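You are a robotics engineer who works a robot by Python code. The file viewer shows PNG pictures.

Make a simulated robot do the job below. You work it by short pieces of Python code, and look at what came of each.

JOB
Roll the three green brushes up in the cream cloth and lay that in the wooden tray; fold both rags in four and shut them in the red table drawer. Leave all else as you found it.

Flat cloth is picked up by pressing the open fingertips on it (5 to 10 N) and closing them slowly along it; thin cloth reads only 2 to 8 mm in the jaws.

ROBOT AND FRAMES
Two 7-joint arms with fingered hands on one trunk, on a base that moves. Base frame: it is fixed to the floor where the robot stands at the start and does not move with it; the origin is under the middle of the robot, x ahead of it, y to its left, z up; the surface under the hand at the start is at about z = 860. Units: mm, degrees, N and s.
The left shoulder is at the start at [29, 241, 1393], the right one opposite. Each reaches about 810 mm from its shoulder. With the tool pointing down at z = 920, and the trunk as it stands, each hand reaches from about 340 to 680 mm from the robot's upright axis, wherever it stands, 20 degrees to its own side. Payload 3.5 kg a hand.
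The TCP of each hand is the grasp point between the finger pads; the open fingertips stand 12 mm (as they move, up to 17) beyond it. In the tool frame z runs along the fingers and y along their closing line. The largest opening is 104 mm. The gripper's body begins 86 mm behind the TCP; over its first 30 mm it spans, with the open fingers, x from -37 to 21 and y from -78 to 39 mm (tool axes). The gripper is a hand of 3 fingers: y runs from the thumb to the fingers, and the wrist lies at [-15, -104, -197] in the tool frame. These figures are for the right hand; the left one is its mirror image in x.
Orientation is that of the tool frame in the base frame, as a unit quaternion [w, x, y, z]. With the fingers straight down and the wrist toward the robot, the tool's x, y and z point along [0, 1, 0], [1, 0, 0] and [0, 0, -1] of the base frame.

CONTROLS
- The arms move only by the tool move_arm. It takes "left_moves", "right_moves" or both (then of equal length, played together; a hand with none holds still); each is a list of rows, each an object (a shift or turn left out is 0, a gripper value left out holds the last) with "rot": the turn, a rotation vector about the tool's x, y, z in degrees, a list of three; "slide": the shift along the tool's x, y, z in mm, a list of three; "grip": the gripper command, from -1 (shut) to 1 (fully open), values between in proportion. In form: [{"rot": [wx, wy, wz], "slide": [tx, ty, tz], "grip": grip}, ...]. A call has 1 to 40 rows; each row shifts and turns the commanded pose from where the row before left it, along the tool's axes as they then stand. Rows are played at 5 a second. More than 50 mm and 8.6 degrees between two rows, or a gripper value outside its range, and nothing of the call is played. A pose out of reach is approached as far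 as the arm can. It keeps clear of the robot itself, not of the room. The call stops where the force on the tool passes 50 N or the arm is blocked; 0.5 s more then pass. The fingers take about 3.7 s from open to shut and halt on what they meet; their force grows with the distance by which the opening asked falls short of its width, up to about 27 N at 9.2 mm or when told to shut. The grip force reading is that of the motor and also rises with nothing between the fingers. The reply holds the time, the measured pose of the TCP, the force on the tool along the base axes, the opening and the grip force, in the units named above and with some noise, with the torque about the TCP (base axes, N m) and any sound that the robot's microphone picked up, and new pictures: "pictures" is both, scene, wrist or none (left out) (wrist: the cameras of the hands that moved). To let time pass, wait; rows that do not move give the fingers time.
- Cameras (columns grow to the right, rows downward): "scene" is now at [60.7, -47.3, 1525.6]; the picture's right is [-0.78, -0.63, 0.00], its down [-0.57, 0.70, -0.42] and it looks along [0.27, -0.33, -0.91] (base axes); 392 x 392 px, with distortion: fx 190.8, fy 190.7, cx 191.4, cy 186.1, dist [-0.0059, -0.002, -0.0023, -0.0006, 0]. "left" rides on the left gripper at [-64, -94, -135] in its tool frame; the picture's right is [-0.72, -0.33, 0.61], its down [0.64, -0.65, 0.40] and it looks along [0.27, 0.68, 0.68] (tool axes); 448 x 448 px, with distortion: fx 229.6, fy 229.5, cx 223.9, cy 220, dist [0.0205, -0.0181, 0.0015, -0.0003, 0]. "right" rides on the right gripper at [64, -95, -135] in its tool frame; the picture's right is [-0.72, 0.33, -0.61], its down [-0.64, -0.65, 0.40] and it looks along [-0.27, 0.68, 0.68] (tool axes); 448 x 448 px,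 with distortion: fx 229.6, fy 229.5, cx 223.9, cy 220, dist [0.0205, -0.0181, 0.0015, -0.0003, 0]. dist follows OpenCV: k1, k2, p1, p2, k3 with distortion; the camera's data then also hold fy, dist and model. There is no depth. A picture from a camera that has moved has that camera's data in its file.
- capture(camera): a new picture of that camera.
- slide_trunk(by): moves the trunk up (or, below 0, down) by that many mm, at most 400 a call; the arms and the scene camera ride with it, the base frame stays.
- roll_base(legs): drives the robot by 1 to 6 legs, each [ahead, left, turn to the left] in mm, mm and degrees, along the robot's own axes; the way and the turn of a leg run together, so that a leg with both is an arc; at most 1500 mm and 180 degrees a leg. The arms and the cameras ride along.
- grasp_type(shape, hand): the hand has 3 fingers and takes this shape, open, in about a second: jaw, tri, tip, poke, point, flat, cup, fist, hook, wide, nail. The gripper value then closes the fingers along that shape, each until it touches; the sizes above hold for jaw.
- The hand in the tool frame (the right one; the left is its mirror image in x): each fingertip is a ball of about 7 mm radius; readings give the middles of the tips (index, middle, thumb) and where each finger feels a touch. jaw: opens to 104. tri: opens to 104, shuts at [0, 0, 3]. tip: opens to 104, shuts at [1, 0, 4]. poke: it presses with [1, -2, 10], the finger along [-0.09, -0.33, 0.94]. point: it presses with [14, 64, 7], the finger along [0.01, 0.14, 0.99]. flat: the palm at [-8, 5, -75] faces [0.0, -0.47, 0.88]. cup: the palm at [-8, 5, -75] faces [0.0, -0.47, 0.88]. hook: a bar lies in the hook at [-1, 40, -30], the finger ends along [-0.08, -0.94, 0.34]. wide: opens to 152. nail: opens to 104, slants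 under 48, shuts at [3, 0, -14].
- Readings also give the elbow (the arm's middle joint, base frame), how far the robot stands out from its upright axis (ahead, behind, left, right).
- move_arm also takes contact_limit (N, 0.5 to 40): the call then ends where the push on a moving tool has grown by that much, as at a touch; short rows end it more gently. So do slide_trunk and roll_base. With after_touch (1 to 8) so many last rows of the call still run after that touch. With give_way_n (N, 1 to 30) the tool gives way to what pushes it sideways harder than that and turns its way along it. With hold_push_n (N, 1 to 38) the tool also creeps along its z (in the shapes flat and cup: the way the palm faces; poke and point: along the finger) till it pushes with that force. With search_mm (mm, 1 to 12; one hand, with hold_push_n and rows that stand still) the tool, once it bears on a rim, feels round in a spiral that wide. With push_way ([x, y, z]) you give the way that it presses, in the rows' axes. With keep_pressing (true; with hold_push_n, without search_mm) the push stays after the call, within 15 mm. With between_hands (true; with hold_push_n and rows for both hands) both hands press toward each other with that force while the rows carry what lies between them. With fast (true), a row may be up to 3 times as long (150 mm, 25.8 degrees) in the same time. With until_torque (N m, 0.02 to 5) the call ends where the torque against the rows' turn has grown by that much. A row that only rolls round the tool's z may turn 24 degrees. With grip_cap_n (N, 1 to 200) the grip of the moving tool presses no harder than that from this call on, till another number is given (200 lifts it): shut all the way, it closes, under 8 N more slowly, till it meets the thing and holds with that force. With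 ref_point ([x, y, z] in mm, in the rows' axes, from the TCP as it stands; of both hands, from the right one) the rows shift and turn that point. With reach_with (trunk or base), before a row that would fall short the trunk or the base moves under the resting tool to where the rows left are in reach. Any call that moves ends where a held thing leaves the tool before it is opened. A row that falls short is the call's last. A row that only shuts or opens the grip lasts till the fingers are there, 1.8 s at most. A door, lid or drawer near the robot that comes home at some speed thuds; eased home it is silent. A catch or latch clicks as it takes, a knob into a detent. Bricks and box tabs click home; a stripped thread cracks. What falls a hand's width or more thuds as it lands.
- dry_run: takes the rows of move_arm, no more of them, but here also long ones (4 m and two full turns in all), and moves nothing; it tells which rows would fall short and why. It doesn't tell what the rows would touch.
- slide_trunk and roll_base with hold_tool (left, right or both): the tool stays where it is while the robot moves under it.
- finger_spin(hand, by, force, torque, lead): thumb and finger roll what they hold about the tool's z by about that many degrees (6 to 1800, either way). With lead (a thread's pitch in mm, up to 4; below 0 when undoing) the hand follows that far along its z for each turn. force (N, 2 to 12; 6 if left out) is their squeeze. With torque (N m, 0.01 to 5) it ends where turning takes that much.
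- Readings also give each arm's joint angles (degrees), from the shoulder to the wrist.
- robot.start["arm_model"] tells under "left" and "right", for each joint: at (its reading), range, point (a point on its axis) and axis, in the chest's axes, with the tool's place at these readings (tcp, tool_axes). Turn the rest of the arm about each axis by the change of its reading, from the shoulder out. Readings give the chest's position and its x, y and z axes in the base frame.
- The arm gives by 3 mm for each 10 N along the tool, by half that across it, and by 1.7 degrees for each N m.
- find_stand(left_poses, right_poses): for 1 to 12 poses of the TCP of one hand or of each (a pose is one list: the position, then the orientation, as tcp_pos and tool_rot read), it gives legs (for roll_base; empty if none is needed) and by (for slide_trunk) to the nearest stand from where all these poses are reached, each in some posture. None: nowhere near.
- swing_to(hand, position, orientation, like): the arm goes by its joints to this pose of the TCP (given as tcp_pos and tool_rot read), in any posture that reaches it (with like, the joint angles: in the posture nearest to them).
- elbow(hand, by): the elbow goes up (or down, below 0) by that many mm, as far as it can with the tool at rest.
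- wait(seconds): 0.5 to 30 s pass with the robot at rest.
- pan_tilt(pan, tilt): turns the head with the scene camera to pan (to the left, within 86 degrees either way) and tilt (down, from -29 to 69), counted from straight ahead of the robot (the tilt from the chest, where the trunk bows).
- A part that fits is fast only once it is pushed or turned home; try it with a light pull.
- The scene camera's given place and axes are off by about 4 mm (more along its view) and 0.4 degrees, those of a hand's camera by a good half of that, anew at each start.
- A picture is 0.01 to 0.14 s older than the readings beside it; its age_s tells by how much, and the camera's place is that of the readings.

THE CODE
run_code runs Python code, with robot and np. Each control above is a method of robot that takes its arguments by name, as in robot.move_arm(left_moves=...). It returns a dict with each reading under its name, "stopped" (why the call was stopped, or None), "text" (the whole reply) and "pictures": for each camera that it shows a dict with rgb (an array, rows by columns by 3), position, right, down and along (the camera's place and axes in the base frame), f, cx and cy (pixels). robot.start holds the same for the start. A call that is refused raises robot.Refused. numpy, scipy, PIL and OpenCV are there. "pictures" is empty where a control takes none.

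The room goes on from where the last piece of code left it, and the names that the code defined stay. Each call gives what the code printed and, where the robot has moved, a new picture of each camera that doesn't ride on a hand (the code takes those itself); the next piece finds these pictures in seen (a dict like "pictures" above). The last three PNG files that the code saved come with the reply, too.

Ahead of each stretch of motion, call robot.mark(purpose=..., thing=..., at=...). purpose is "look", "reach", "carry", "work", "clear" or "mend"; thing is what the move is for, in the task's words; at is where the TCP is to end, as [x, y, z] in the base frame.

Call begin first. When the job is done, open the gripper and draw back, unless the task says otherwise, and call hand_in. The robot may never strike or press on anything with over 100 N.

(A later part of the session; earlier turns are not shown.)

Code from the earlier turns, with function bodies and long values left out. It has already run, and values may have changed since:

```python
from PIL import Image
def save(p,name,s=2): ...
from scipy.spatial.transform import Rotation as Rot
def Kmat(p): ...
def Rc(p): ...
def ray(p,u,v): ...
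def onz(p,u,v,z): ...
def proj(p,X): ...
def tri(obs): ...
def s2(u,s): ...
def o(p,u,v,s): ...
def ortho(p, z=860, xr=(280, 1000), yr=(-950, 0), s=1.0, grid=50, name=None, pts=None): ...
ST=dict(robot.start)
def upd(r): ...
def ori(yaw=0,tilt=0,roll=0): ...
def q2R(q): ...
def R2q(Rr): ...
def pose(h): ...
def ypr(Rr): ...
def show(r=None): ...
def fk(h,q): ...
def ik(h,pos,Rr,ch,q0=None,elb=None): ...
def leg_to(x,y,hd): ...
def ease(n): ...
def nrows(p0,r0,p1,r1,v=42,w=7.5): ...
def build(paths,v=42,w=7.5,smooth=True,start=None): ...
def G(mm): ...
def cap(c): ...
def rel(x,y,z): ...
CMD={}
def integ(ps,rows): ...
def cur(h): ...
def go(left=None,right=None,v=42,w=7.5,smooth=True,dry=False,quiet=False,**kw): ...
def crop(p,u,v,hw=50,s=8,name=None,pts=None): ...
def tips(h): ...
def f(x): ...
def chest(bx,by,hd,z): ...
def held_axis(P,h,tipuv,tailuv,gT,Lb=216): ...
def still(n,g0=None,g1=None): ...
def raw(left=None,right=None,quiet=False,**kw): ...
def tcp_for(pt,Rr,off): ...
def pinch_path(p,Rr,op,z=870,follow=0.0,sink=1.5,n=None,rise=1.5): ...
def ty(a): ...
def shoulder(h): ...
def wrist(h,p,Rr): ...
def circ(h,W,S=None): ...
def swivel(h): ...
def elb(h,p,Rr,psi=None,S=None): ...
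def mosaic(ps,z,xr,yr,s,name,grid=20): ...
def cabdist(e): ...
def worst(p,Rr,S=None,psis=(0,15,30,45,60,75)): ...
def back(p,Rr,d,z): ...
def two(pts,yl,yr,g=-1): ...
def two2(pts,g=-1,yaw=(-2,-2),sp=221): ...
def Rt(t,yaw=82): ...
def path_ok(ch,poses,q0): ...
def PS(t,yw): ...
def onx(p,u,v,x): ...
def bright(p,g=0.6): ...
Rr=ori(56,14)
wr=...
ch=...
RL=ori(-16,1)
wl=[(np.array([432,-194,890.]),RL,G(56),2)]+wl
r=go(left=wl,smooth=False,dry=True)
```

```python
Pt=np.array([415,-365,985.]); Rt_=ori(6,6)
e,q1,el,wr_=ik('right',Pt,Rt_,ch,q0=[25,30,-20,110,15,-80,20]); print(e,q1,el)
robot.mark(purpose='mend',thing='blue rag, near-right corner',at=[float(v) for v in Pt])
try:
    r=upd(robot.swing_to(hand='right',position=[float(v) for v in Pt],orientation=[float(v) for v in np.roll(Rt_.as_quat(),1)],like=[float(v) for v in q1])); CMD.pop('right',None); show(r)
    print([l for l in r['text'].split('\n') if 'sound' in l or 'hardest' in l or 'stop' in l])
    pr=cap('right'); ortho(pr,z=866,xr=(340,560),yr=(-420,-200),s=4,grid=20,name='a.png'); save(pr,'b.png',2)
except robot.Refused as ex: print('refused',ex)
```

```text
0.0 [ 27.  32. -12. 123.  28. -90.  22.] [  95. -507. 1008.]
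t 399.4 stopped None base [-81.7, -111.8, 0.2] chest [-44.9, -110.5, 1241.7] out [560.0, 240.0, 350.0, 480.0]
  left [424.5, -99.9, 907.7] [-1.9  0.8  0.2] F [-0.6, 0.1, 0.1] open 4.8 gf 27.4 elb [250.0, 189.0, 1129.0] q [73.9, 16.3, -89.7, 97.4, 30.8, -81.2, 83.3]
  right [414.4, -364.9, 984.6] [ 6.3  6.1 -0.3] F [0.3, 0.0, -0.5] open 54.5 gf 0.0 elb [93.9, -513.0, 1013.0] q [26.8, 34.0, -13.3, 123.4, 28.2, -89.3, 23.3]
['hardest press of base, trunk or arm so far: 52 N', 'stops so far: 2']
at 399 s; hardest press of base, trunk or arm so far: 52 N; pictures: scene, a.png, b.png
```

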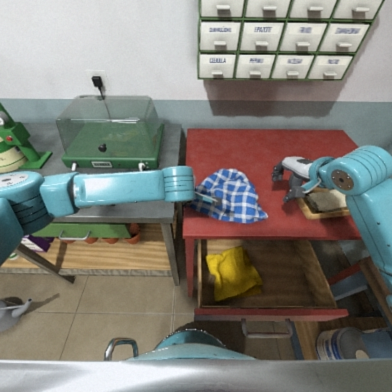

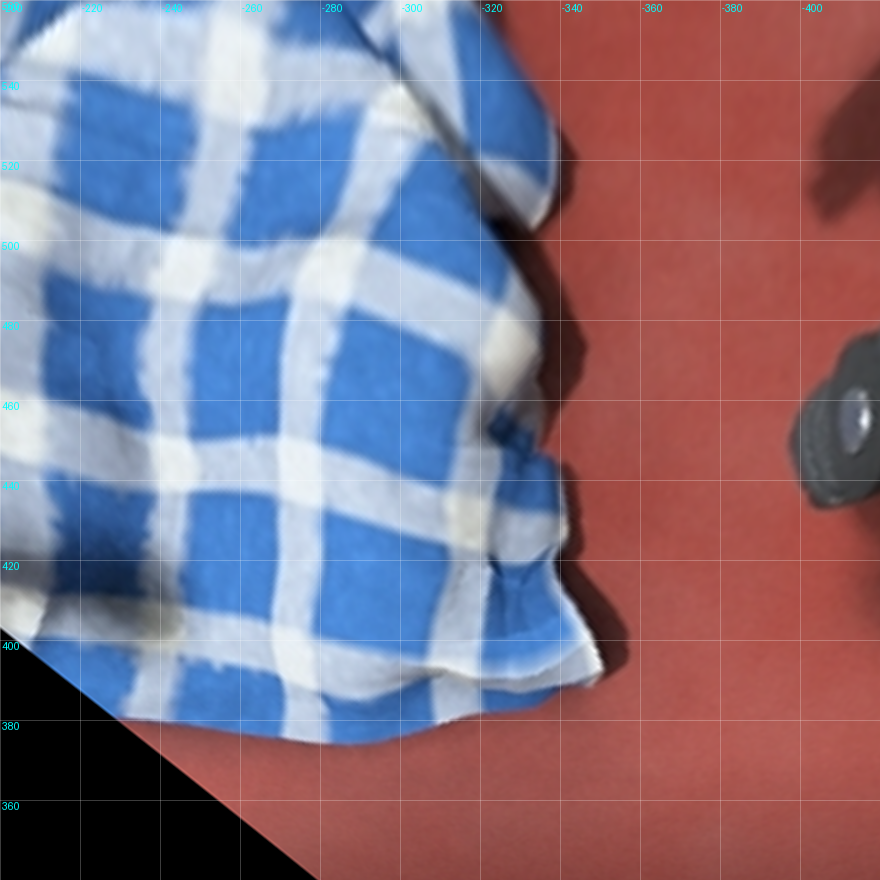

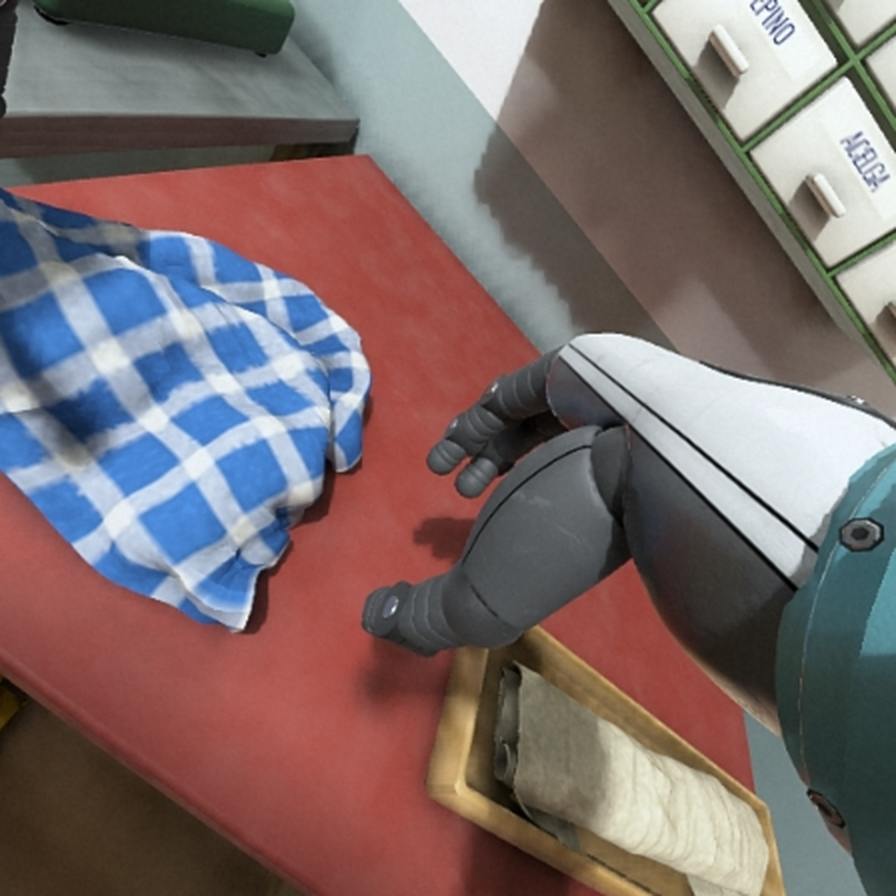

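```python
RR=ori(-4,1)
wr=pinch_path((386,-316),RR,56,z=868.8,follow=20,sink=1.0,n=11,rise=2)
wr=[(np.array([396,-332,925.]),ori(-1,3),G(56),2),(np.array([387,-318,890.]),RR,G(56),2)]+wr
r=go(right=wr,smooth=False,dry=True)
if 'every row' in r['text']:
    robot.mark(purpose='mend',thing='blue rag, near-right corner',at=[406,-317,872])
    go(right=wr,smooth=False)
    go(left=[([425,-115,935],ori(-2,1),-1)],right=[([420,-333,935],ori(-2,1),-1)],v=18)
    pl=cap('left'); pr=cap('right'); ps=cap('scene')
    m=Image.new('RGB',(1792,896)); m.paste(Image.fromarray(pl['rgb']).resize((896,896),Image.LANCZOS),(0,0)); m.paste(Image.fromarray(pr['rgb']).resize((896,896),Image.LANCZOS),(896,0)); m.save('b.png')
    crop(ps,230,195,hw=60,s=8,name='a.png')
```

```text
22 rows; every row is in reach
right fingertips at the last pose, as now bent (base frame): [[442.0, -314.0, 867.0], [441.0, -330.0, 867.0], [371.0, -314.0, 867.0]]
t 404.2 stopped None base [-81.7, -111.8, 0.2] chest [-45.0, -110.7, 1241.7] out [560.0, 240.0, 350.0, 420.0]
  left [424.5, -100.0, 907.9] [-1.9  0.8  0.2] F [-0.5, 0.2, -0.2] open 4.8 gf 26.8 elb [250.0, 188.0, 1129.0] q [73.9, 16.3, -89.7, 97.4, 30.8, -81.2, 83.3]
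  right [406.4, -316.9, 871.1] [-4.5  1.   0.3] F [0.3, 0.5, 0.7] open 8.9 gf 27.0 elb [71.0, -461.0, 974.0] q [20.0, 23.6, -24.4, 113.6, 7.5, -83.5, 34.9]
  >> ['hardest press of base, trunk or arm so far: 52 N', 'stops so far: 2']
t 405.8 stopped None base [-81.7, -111.8, 0.2] chest [-44.8, -110.6, 1241.7] out [560.0, 240.0, 340.0, 430.0]
  left [425.2, -114.9, 934.5] [-2.1  1.3  0.2] F [-0.2, 0.2, -0.5] open 4.8 gf 27.5 elb [256.0, 176.0, 1139.0] q [75.9, 14.0, -87.7, 97.6, 32.6, -84.5, 82.7]
  right [419.9, -333.2, 934.6] [-1.8  0.6 -0.1] F [0.9, 0.0, -0.3] open 5.5 gf 27.0 elb [105.0, -472.0, 993.0] q [27.7, 25.6, -20.6, 116.7, 15.9, -92.5, 30.1]
  >> ['hardest press of base, trunk or arm so far: 52 N', 'stops so far: 2']
at 406 s; hardest press of base, trunk or arm so far: 52 N; pictures: scene, b.png, a.png
```

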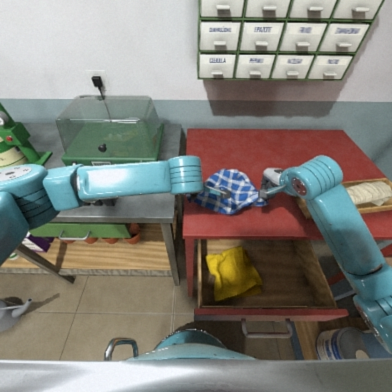

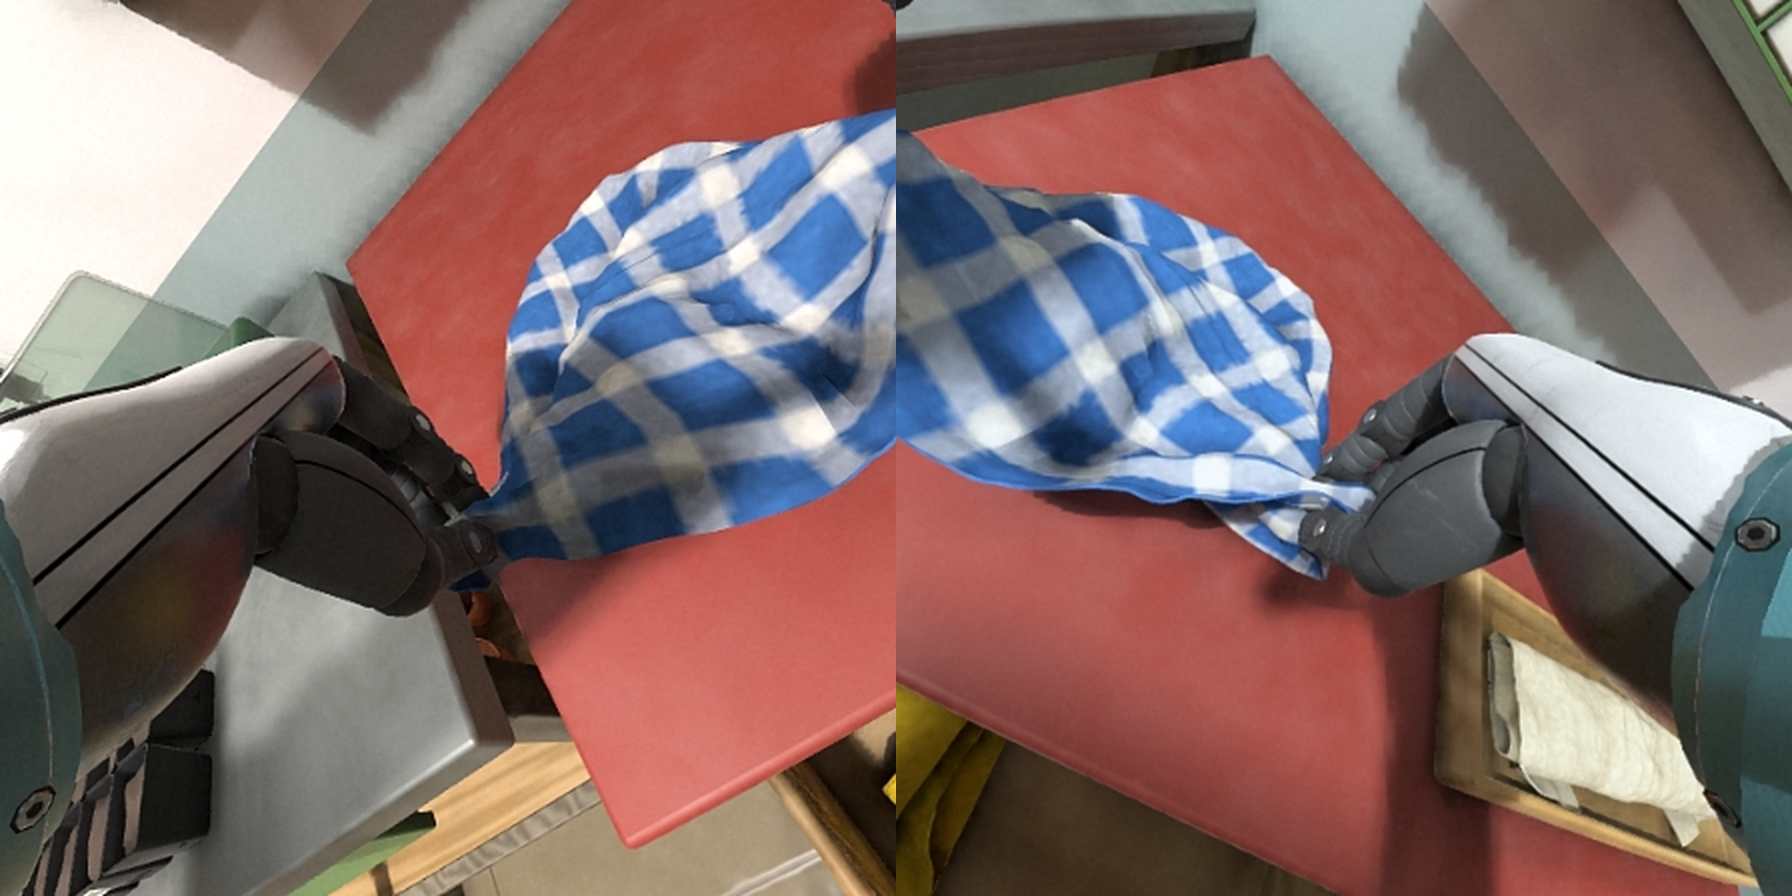

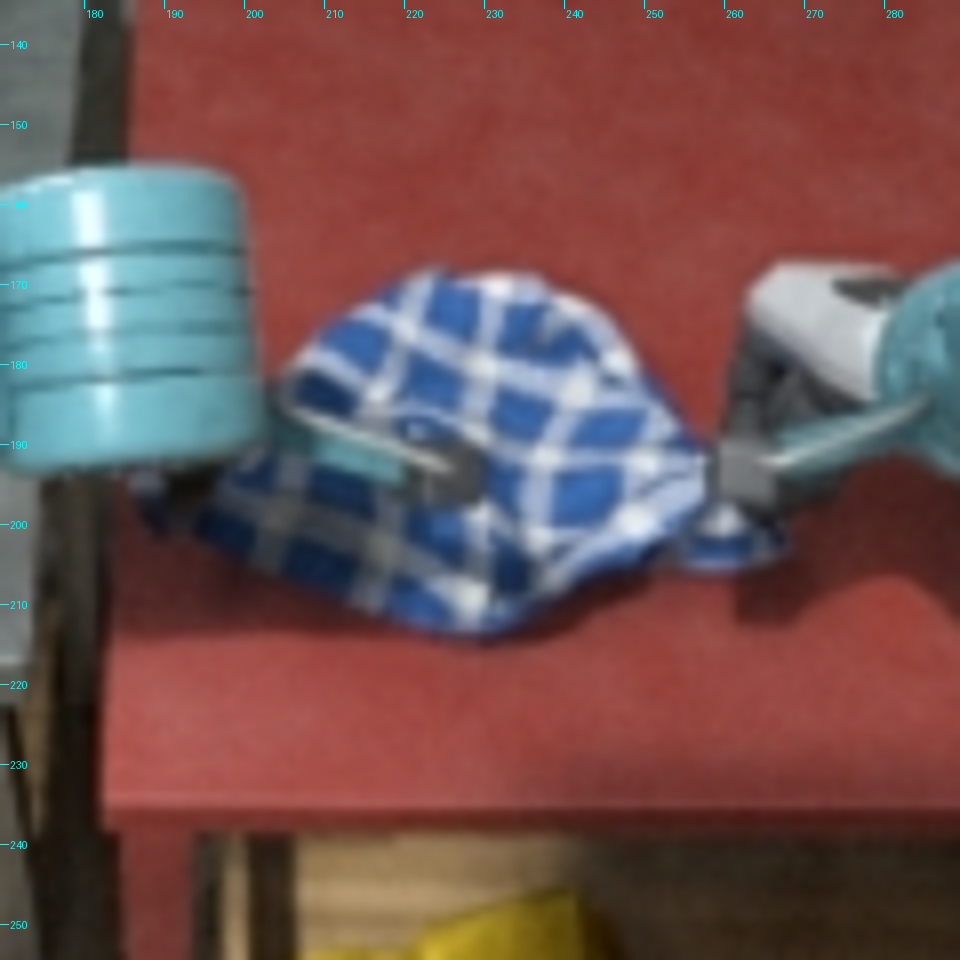

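```python
wl=[([425,-122,1030],ori(-2,5),-1),([400,-130,1128],ori(-2,10),-1)]
wr=[([423,-346,1030],ori(-2,5),-1),([400,-356,1128],ori(-2,10),-1)]
r=go(left=wl,right=wr,v=22,dry=True)
if 'every row' in r['text']:
    robot.mark(purpose='mend',thing='blue rag',at=[400,-356,1128])
    go(left=wl,right=wr,v=22)
    pl=cap('left'); pr=cap('right'); ps=cap('scene')
    m=Image.new('RGB',(1792,896)); m.paste(Image.fromarray(pl['rgb']).resize((896,896),Image.LANCZOS),(0,0)); m.paste(Image.fromarray(pr['rgb']).resize((896,896),Image.LANCZOS),(896,0)); m.save('b.png')
    crop(ps,235,180,hw=70,s=7,name='a.png')
```

```text
11 rows; every row is in reach
left fingertips at the last pose, as now bent (base frame): [[410.0, -137.0, 1126.0], [409.0, -118.0, 1127.0], [395.0, -131.0, 1127.0]]
right fingertips at the last pose, as now bent (base frame): [[411.0, -354.0, 1125.0], [404.0, -367.0, 1127.0], [397.0, -355.0, 1127.0]]
t 408.8 stopped None base [-81.7, -111.8, 0.2] chest [-45.1, -110.6, 1242.3] out [520.0, 240.0, 340.0, 480.0]
  left [400.0, -129.3, 1128.6] [-2.  10.  -0.2] F [0.0, 0.4, -0.3] open 4.8 gf 26.9 elb [273.0, 168.0, 1263.0] q [99.2, 12.3, -81.1, 109.8, 49.0, -99.5, 88.3]
  right [399.2, -355.5, 1127.4] [-2.  10.1  0. ] F [0.8, -0.2, -0.9] open 3.8 gf 27.0 elb [175.0, -521.0, 1087.0] q [51.8, 36.2, -18.7, 131.1, 35.3, -113.2, 40.0]
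  >> ['hardest press of base, trunk or arm so far: 52 N', 'stops so far: 2']
at 409 s; hardest press of base, trunk or arm so far: 52 N; pictures: scene, b.png, a.png
```

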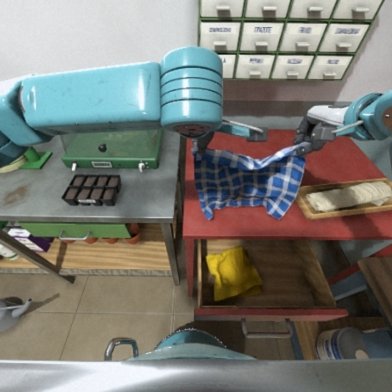

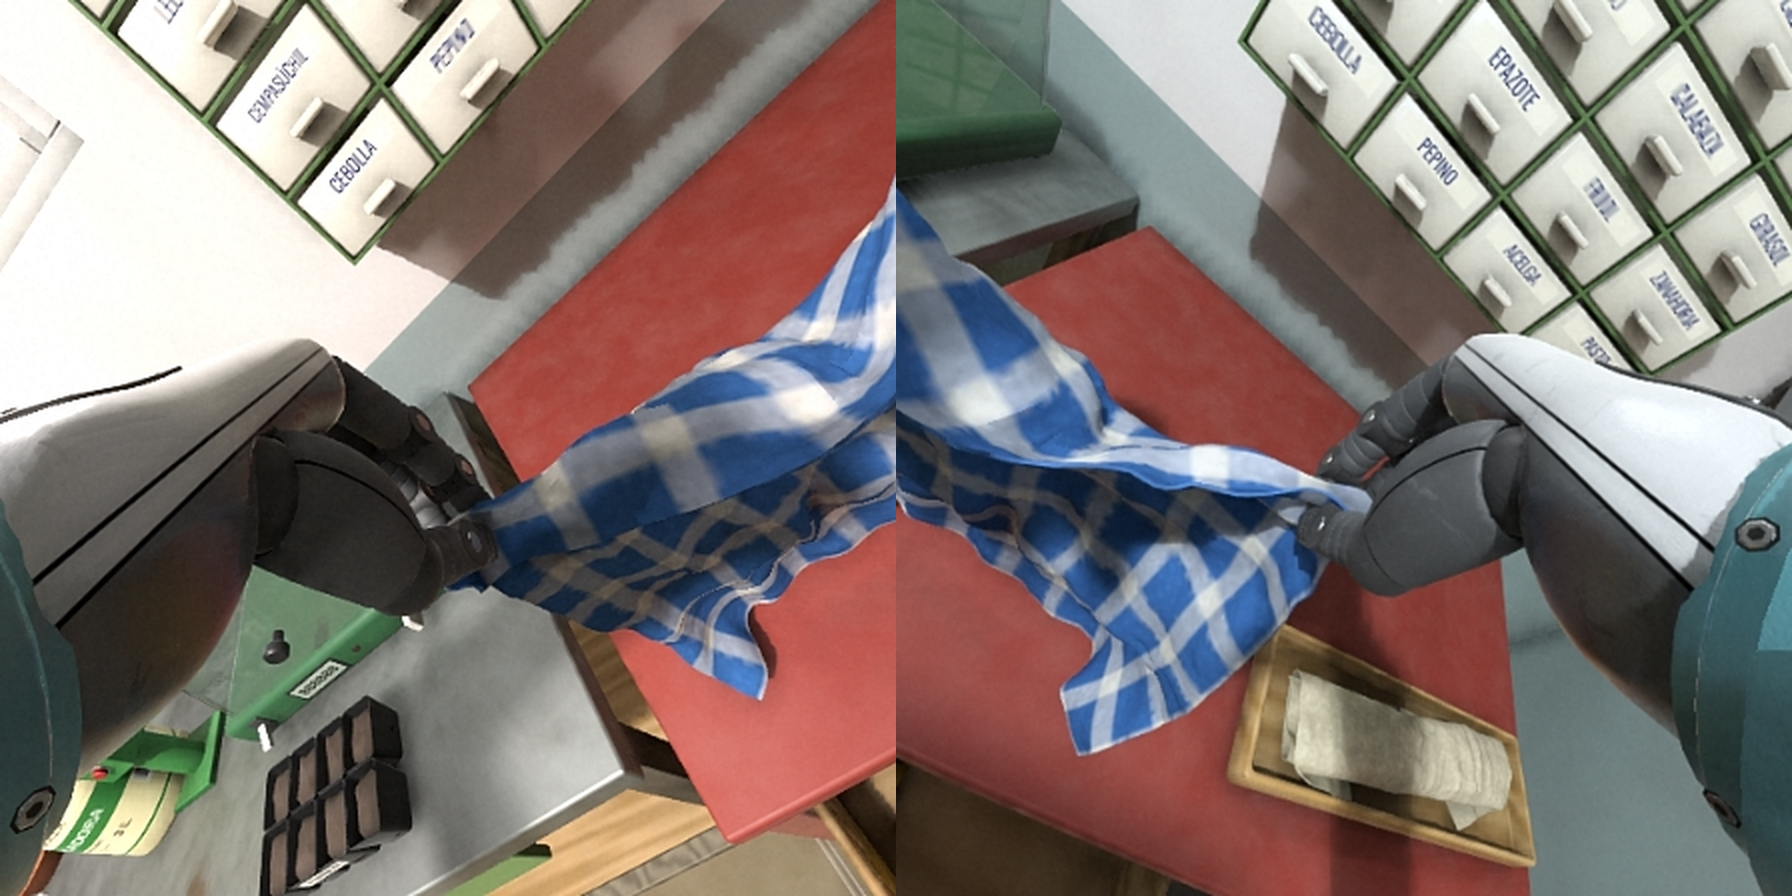

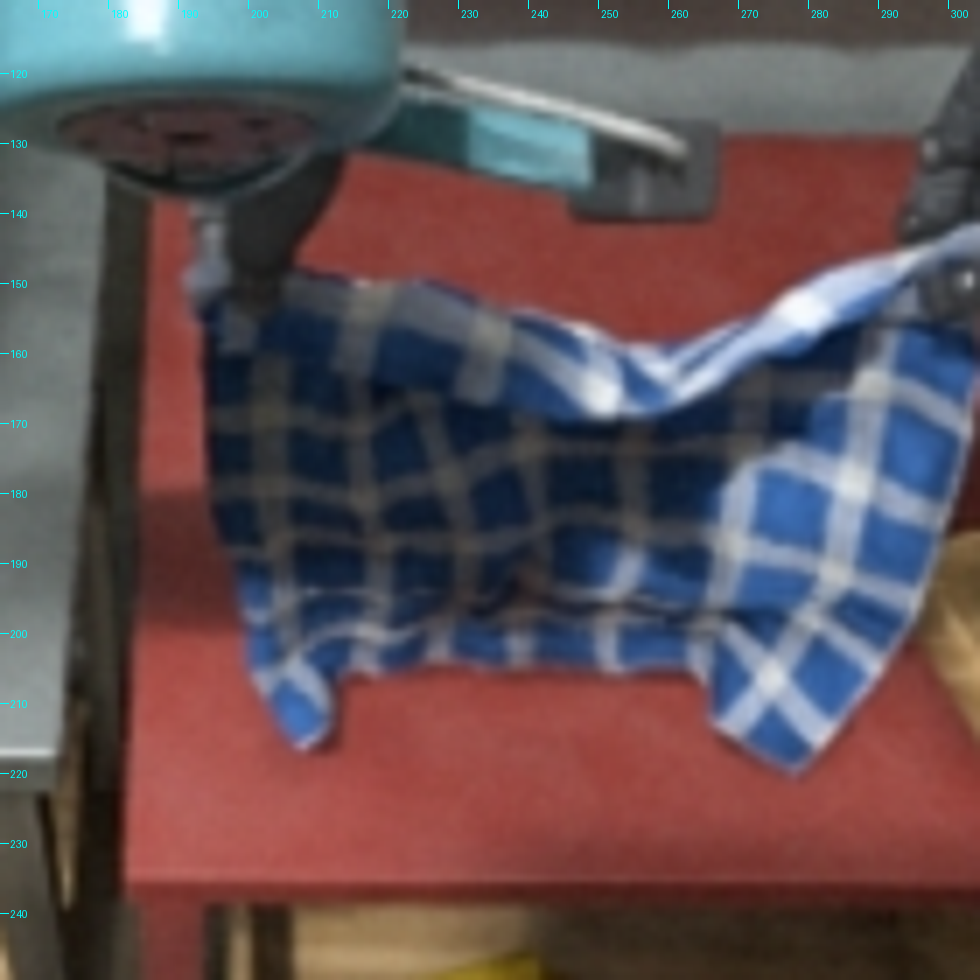

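```python
pl=cap('left'); pr=cap('right'); ps=cap('scene')
crop(ps,248,185,hw=62,s=8,name='a.png'); crop(pl,375,300,hw=72,s=6,name='b.png'); crop(pr,85,310,hw=85,s=5,name='c.png')
```

```text
at 411 s; hardest press of base, trunk or arm so far: 52 N; pictures: a.png, b.png, c.png
```

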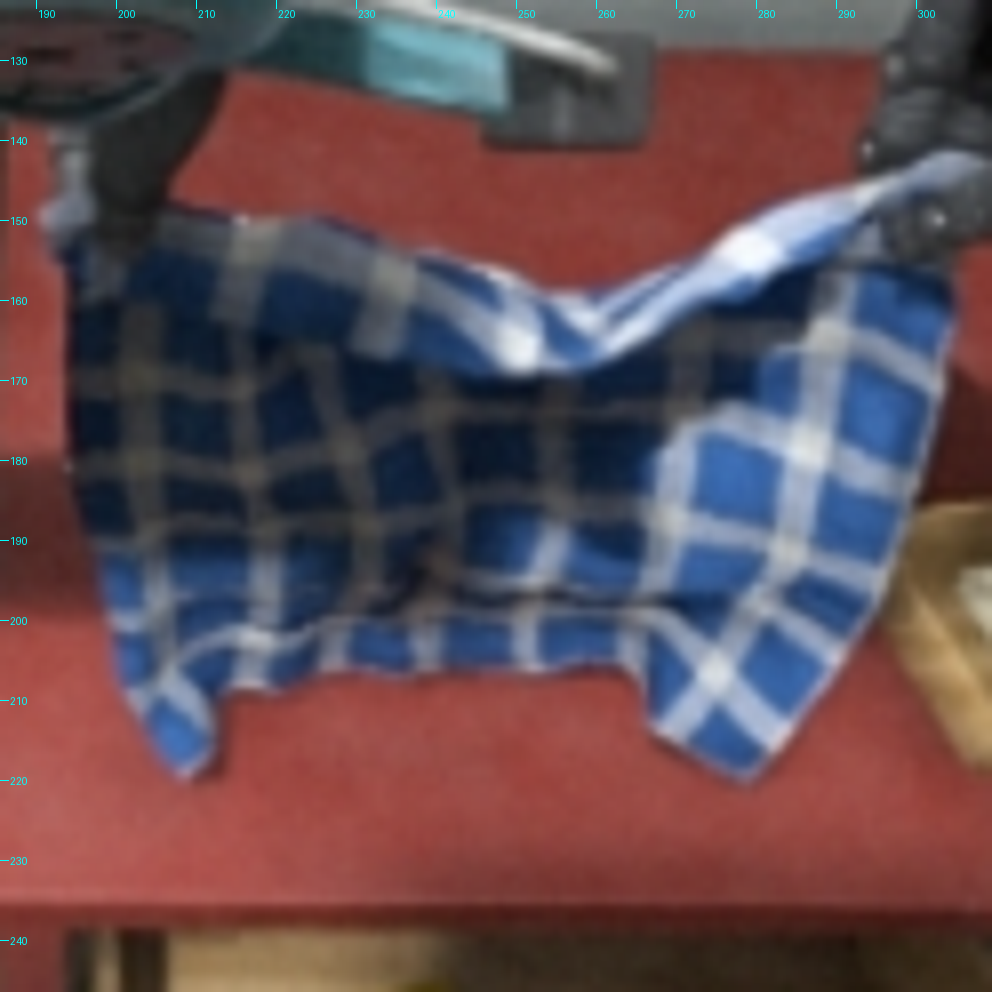

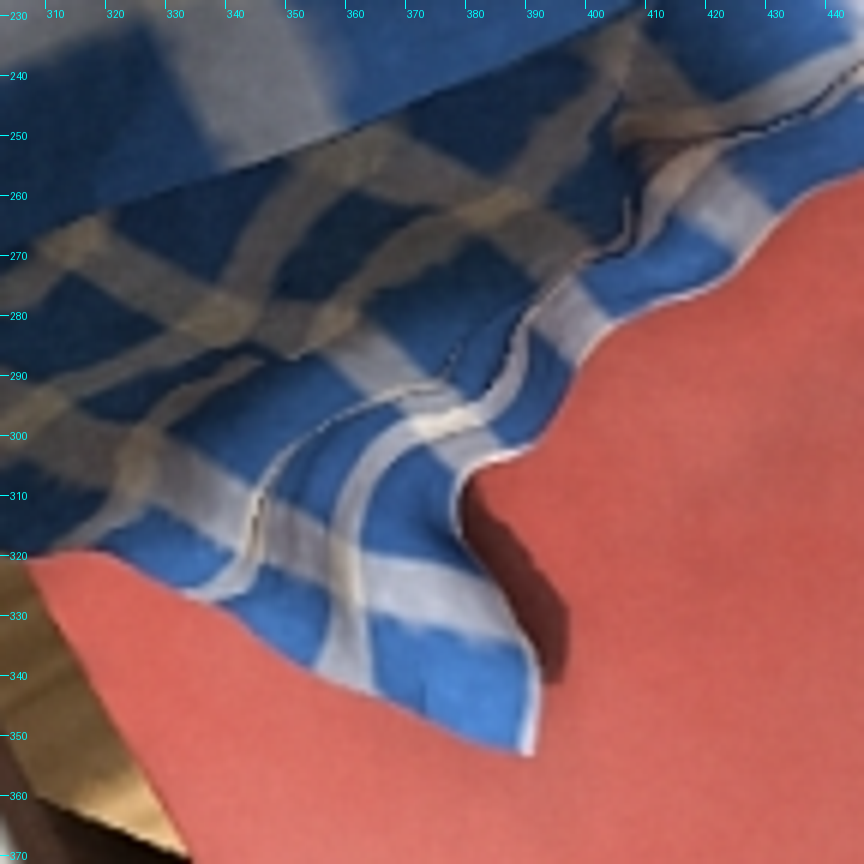

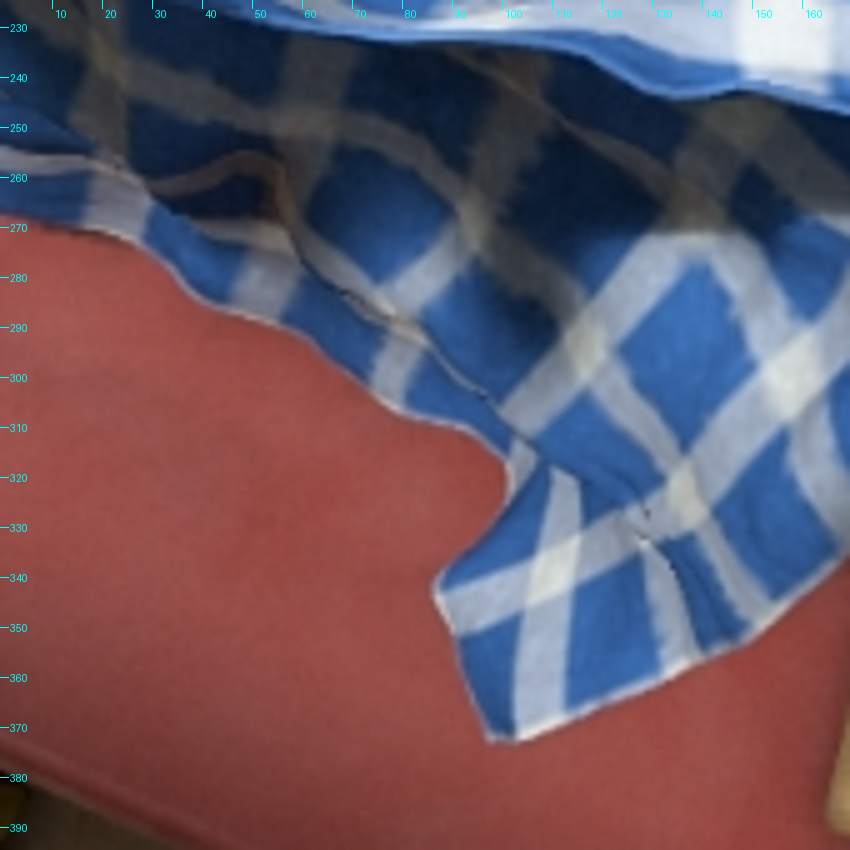

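```python
print(tri([(ps,208.5,219),(pl,390,353)]), tri([(ps,279,219.5),(pr,99,372)]), tri([(ps,238.5,206.5),(pl,428,268),(pr,51,288)]))
wl,wr=two2([(358,-130,1120,12),(385,-130,1092,12),(470,-130,1015,12),(548,-130,940,12)],sp=232)
r=go(left=wl,right=wr,v=18,dry=True)
```

```text
(array([ 362.3, -160.6,  906.4]), [0.5, 0.5]) (array([ 365.5, -373.8,  899.4]), [0.2, 0.2]) (array([ 425.8, -265.3,  879.3]), [2.0, 4.0, 2.7])
20 rows; every row is in reach
left fingertips at the last pose, as now bent (base frame): [[558.0, -137.0, 937.0], [557.0, -119.0, 938.0], [544.0, -132.0, 937.0]]
right fingertips at the last pose, as now bent (base frame): [[561.0, -356.0, 939.0], [553.0, -374.0, 940.0], [547.0, -359.0, 940.0]]
at 411 s; hardest press of base, trunk or arm so far: 52 N; pictures: scene
```

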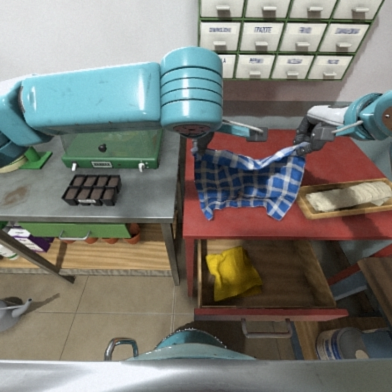

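```python
wl,wr=two2([(328,-130,1118,12),(360,-130,1090,12),(460,-130,1014,12),(548,-130,940,12)],sp=232)
r=go(left=wl,right=wr,v=18,dry=True)
if 'every row' not in r['text']:
    wl,wr=two2([(345,-130,1118,14),(375,-130,1090,13),(465,-130,1014,12),(550,-130,940,12)],sp=232); r=go(left=wl,right=wr,v=18,dry=True)
if 'every row' in r['text']:
    robot.mark(purpose='mend',thing='blue rag',at=[548,-362,940])
    go(left=wl,right=wr,v=18)
    ps=cap('scene'); pl=cap('left'); pr=cap('right')
    ortho(ps,z=862,xr=(300,640),yr=(-460,-60),s=2.5,grid=20,name='a.png')
    mosaic([pl,pr],862,(380,620),(-440,-60),2.5,'b.png')
```

```text
22 rows; right hand would fall short: row 4, 5 (row 4: joint 4 at its end (1 is at the shoulder); short by 3.0 mm and 0.0 degrees; another posture of the arm reaches the last pose; with reach_with the robot looks for a place from which the rows are in reach)
left fingertips at the last pose, as now bent (base frame): [[557.0, -137.0, 938.0], [557.0, -119.0, 938.0], [543.0, -131.0, 938.0]]
right fingertips at the last pose, as now bent (base frame): [[561.0, -355.0, 939.0], [553.0, -373.0, 941.0], [546.0, -359.0, 940.0]]
21 rows; right hand would fall short: row 4 (row 4: joint 4 at its end (1 is at the shoulder); short by 9.0 mm and 1.0 degrees; another posture of the arm reaches the last pose; with reach_with the robot looks for a place from which the rows are in reach)
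left fingertips at the last pose, as now bent (base frame): [[559.0, -137.0, 938.0], [558.0, -119.0, 938.0], [545.0, -131.0, 938.0]]
right fingertips at the last pose, as now bent (base frame): [[563.0, -356.0, 939.0], [554.0, -374.0, 941.0], [548.0, -359.0, 940.0]]
at 411 s; hardest press of base, trunk or arm so far: 52 N; pictures: scene
```

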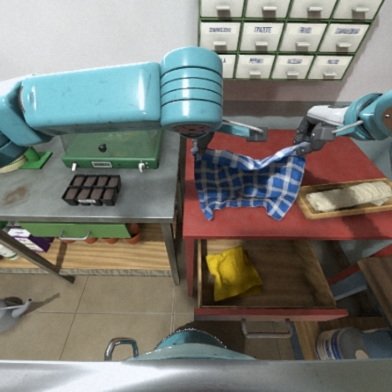

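```python
for x0,t0 in[(340,8),(348,9),(356,10)]:
    wl,wr=two2([(x0,-130,1116,t0),(x0+32,-130,1088,t0),(465,-130,1014,11),(552,-130,940,12)],sp=232)
    r=go(left=wl,right=wr,v=18,dry=True)
    if 'every row' in r['text']: break
if 'every row' in r['text']:
    robot.mark(purpose='mend',thing='blue rag',at=[552,-362,940])
    go(left=wl,right=wr,v=18)
    ps=cap('scene'); pl=cap('left'); pr=cap('right')
    ortho(ps,z=862,xr=(300,640),yr=(-460,-60),s=2.5,grid=20,name='a.png')
    mosaic([pl,pr],862,(380,620),(-440,-60),2.5,'b.png')
```

```text
21 rows; every row is in reach
left fingertips at the last pose, as now bent (base frame): [[562.0, -136.0, 938.0], [561.0, -118.0, 938.0], [547.0, -131.0, 938.0]]
right fingertips at the last pose, as now bent (base frame): [[565.0, -355.0, 939.0], [557.0, -373.0, 941.0], [550.0, -358.0, 940.0]]
t 415.3 stopped None base [-81.7, -111.8, 0.2] chest [-45.0, -110.6, 1242.1] out [680.0, 240.0, 300.0, 470.0]
  left [551.8, -129.0, 939.7] [-2.  11.8 -0. ] F [-0.2, 0.5, 0.3] open 4.8 gf 27.3 elb [270.0, 124.0, 1179.0] q [85.0, 4.0, -99.5, 67.8, 33.7, -61.1, 82.5]
  right [552.9, -361.4, 940.2] [-2.  12.1  0.1] F [-0.2, 0.6, -0.4] open 3.8 gf 27.0 elb [168.0, -505.0, 1063.0] q [48.2, 34.5, -40.7, 89.6, 21.9, -63.6, 39.2]
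  >> ['hardest press of base, trunk or arm so far: 52 N', 'stops so far: 2']
at 415 s; hardest press of base, trunk or arm so far: 52 N; pictures: scene, a.png, b.png
```

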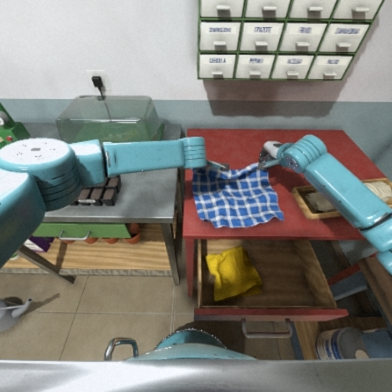

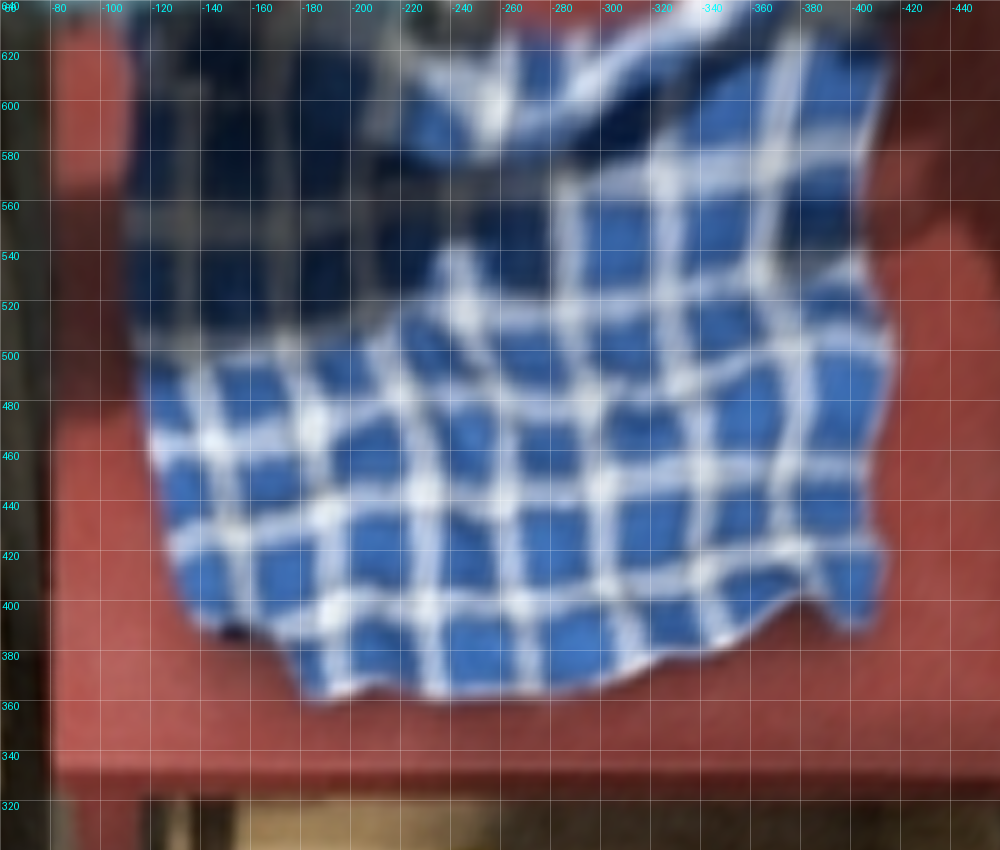

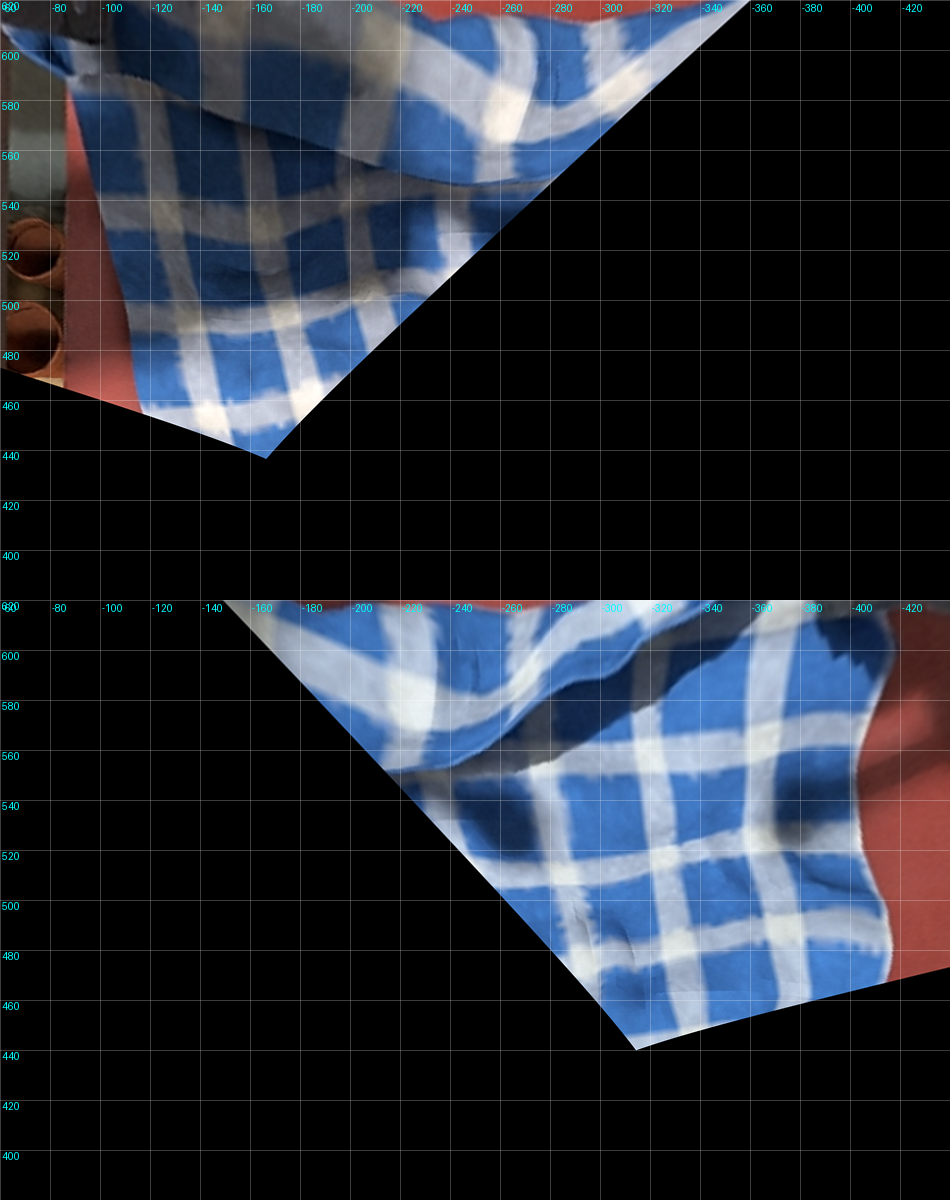

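```python
wl=[([582,-128,948],ori(-2,12),-1),([582,-124,972],ori(-2,12),-1)]
wr=[([566,-366,944],ori(-2,12),-1),([566,-368,955],ori(-2,12),-1)]
r=go(left=wl,right=wr,v=12,dry=True)
if 'every row' in r['text']:
    robot.mark(purpose='mend',thing='blue rag',at=[582,-124,972])
    go(left=wl,right=wr,v=12)
    ps=cap('scene'); pl=cap('left'); pr=cap('right')
    ortho(ps,z=862,xr=(300,640),yr=(-460,-60),s=2.5,grid=20,name='a.png')
    crop(ps,240,195,hw=58,s=8,name='b.png')
```

```text
7 rows; every row is in reach
left fingertips at the last pose, as now bent (base frame): [[592.0, -131.0, 970.0], [591.0, -113.0, 971.0], [578.0, -126.0, 970.0]]
right fingertips at the last pose, as now bent (base frame): [[578.0, -362.0, 954.0], [570.0, -379.0, 955.0], [563.0, -365.0, 955.0]]
t 417.3 stopped None base [-81.7, -111.8, 0.2] chest [-44.9, -110.7, 1241.9] out [710.0, 240.0, 300.0, 470.0]
  left [582.2, -124.0, 972.0] [-2.  12.3 -0. ] F [0.2, -0.1, -0.4] open 4.8 gf 26.9 elb [273.0, 115.0, 1197.0] q [88.4, 2.3, -98.3, 60.8, 39.2, -58.0, 76.1]
  right [566.4, -368.5, 955.7] [-1.9 12.1 -0.2] F [-0.1, 0.4, -0.5] open 3.8 gf 26.8 elb [178.0, -503.0, 1072.0] q [51.2, 33.9, -40.3, 86.8, 23.7, -64.0, 36.7]
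  >> ['hardest press of base, trunk or arm so far: 52 N', 'stops so far: 2']
at 417 s; hardest press of base, trunk or arm so far: 52 N; pictures: scene, a.png, b.png
```

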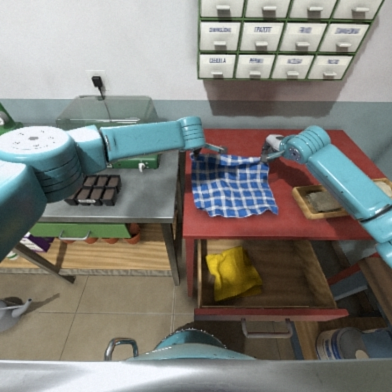

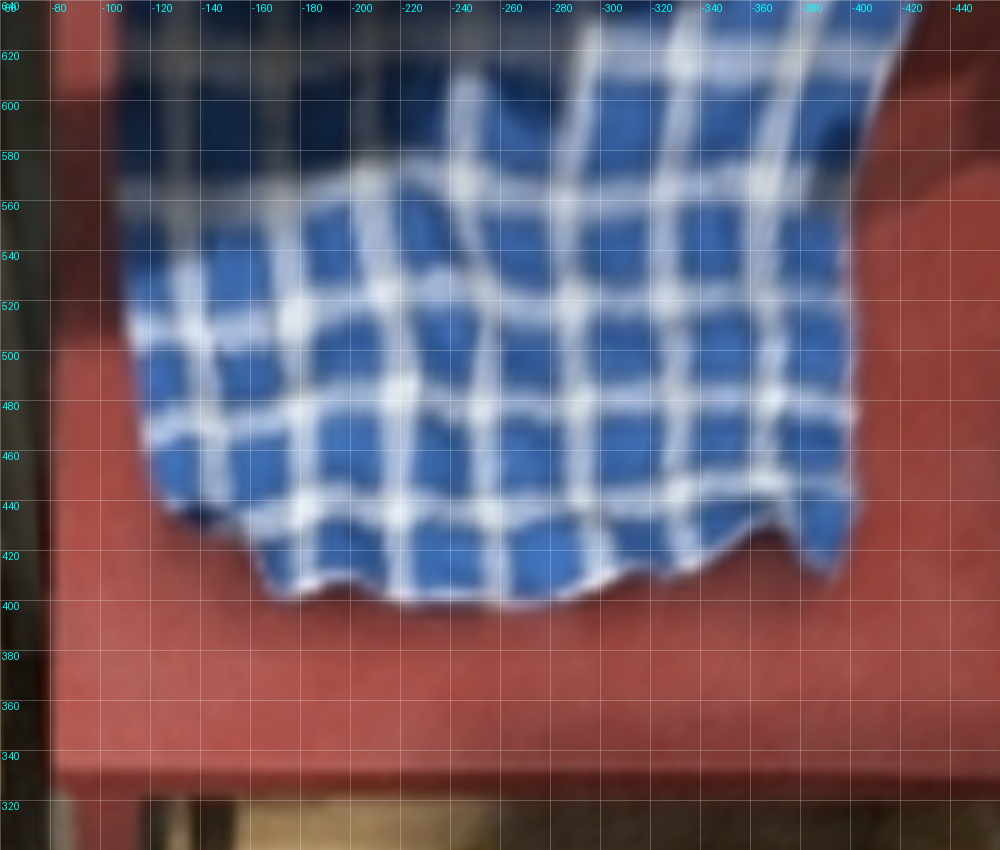

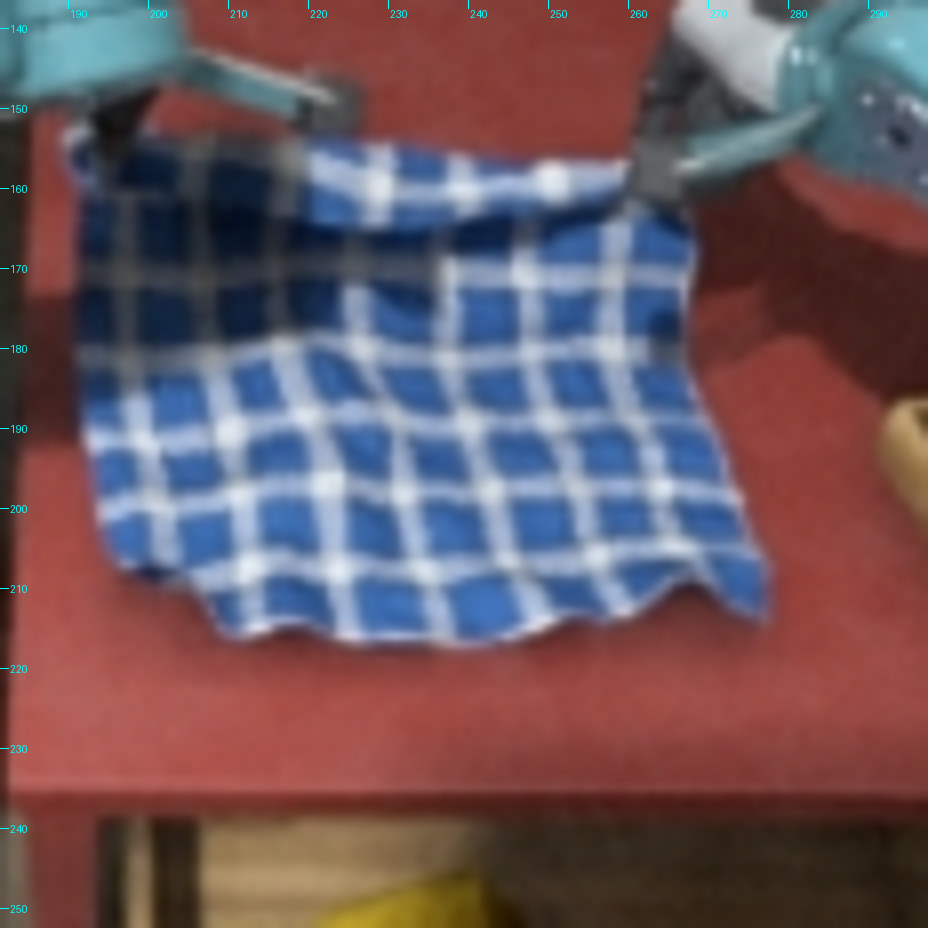

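```python
wl=[([535,-126,962],ori(-1,9),-1),([480,-128,938],ori(0,5),-1),([438,-129,892],ori(1,0),-1)]
wr=[([535,-370,958],ori(-1,9),-1),([486,-372,936],ori(0,5),-1),([447,-373,892],ori(1,0),-1)]
r=go(left=wl,right=wr,v=18,dry=True)
if 'every row' in r['text']:
    robot.mark(purpose='mend',thing='blue rag',at=[447,-373,892])
    go(left=wl,right=wr,v=18)
    ps=cap('scene'); pl=cap('left'); pr=cap('right')
    save(bright(pl,.75),'a.png',2)
    mosaic([pl,pr],864,(360,580),(-440,-60),2.5,'b.png')
```

```text
12 rows; every row is in reach
left fingertips at the last pose, as now bent (base frame): [[447.0, -136.0, 888.0], [446.0, -118.0, 889.0], [433.0, -131.0, 891.0]]
right fingertips at the last pose, as now bent (base frame): [[458.0, -365.0, 888.0], [451.0, -383.0, 891.0], [444.0, -369.0, 892.0]]
t 420.1 stopped None base [-81.7, -111.8, 0.2] chest [-45.2, -110.6, 1242.4] out [570.0, 240.0, 320.0, 520.0]
  left [438.1, -129.1, 892.7] [ 1.1 -0.1 -0.1] F [0.2, -0.2, 0.1] open 4.0 gf 26.8 elb [266.0, 146.0, 1162.0] q [81.8, 8.1, -101.2, 86.8, 38.5, -74.7, 92.4]
  right [446.6, -372.2, 891.8] [ 0.6 -0.   0. ] F [0.6, 0.5, 0.2] open 3.8 gf 27.3 elb [115.0, -549.0, 1058.0] q [37.5, 44.6, -40.5, 105.2, 30.1, -71.2, 41.3]
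  >> ['hardest press of base, trunk or arm so far: 52 N', 'stops so far: 2']
at 420 s; hardest press of base, trunk or arm so far: 52 N; pictures: scene, a.png, b.png
```

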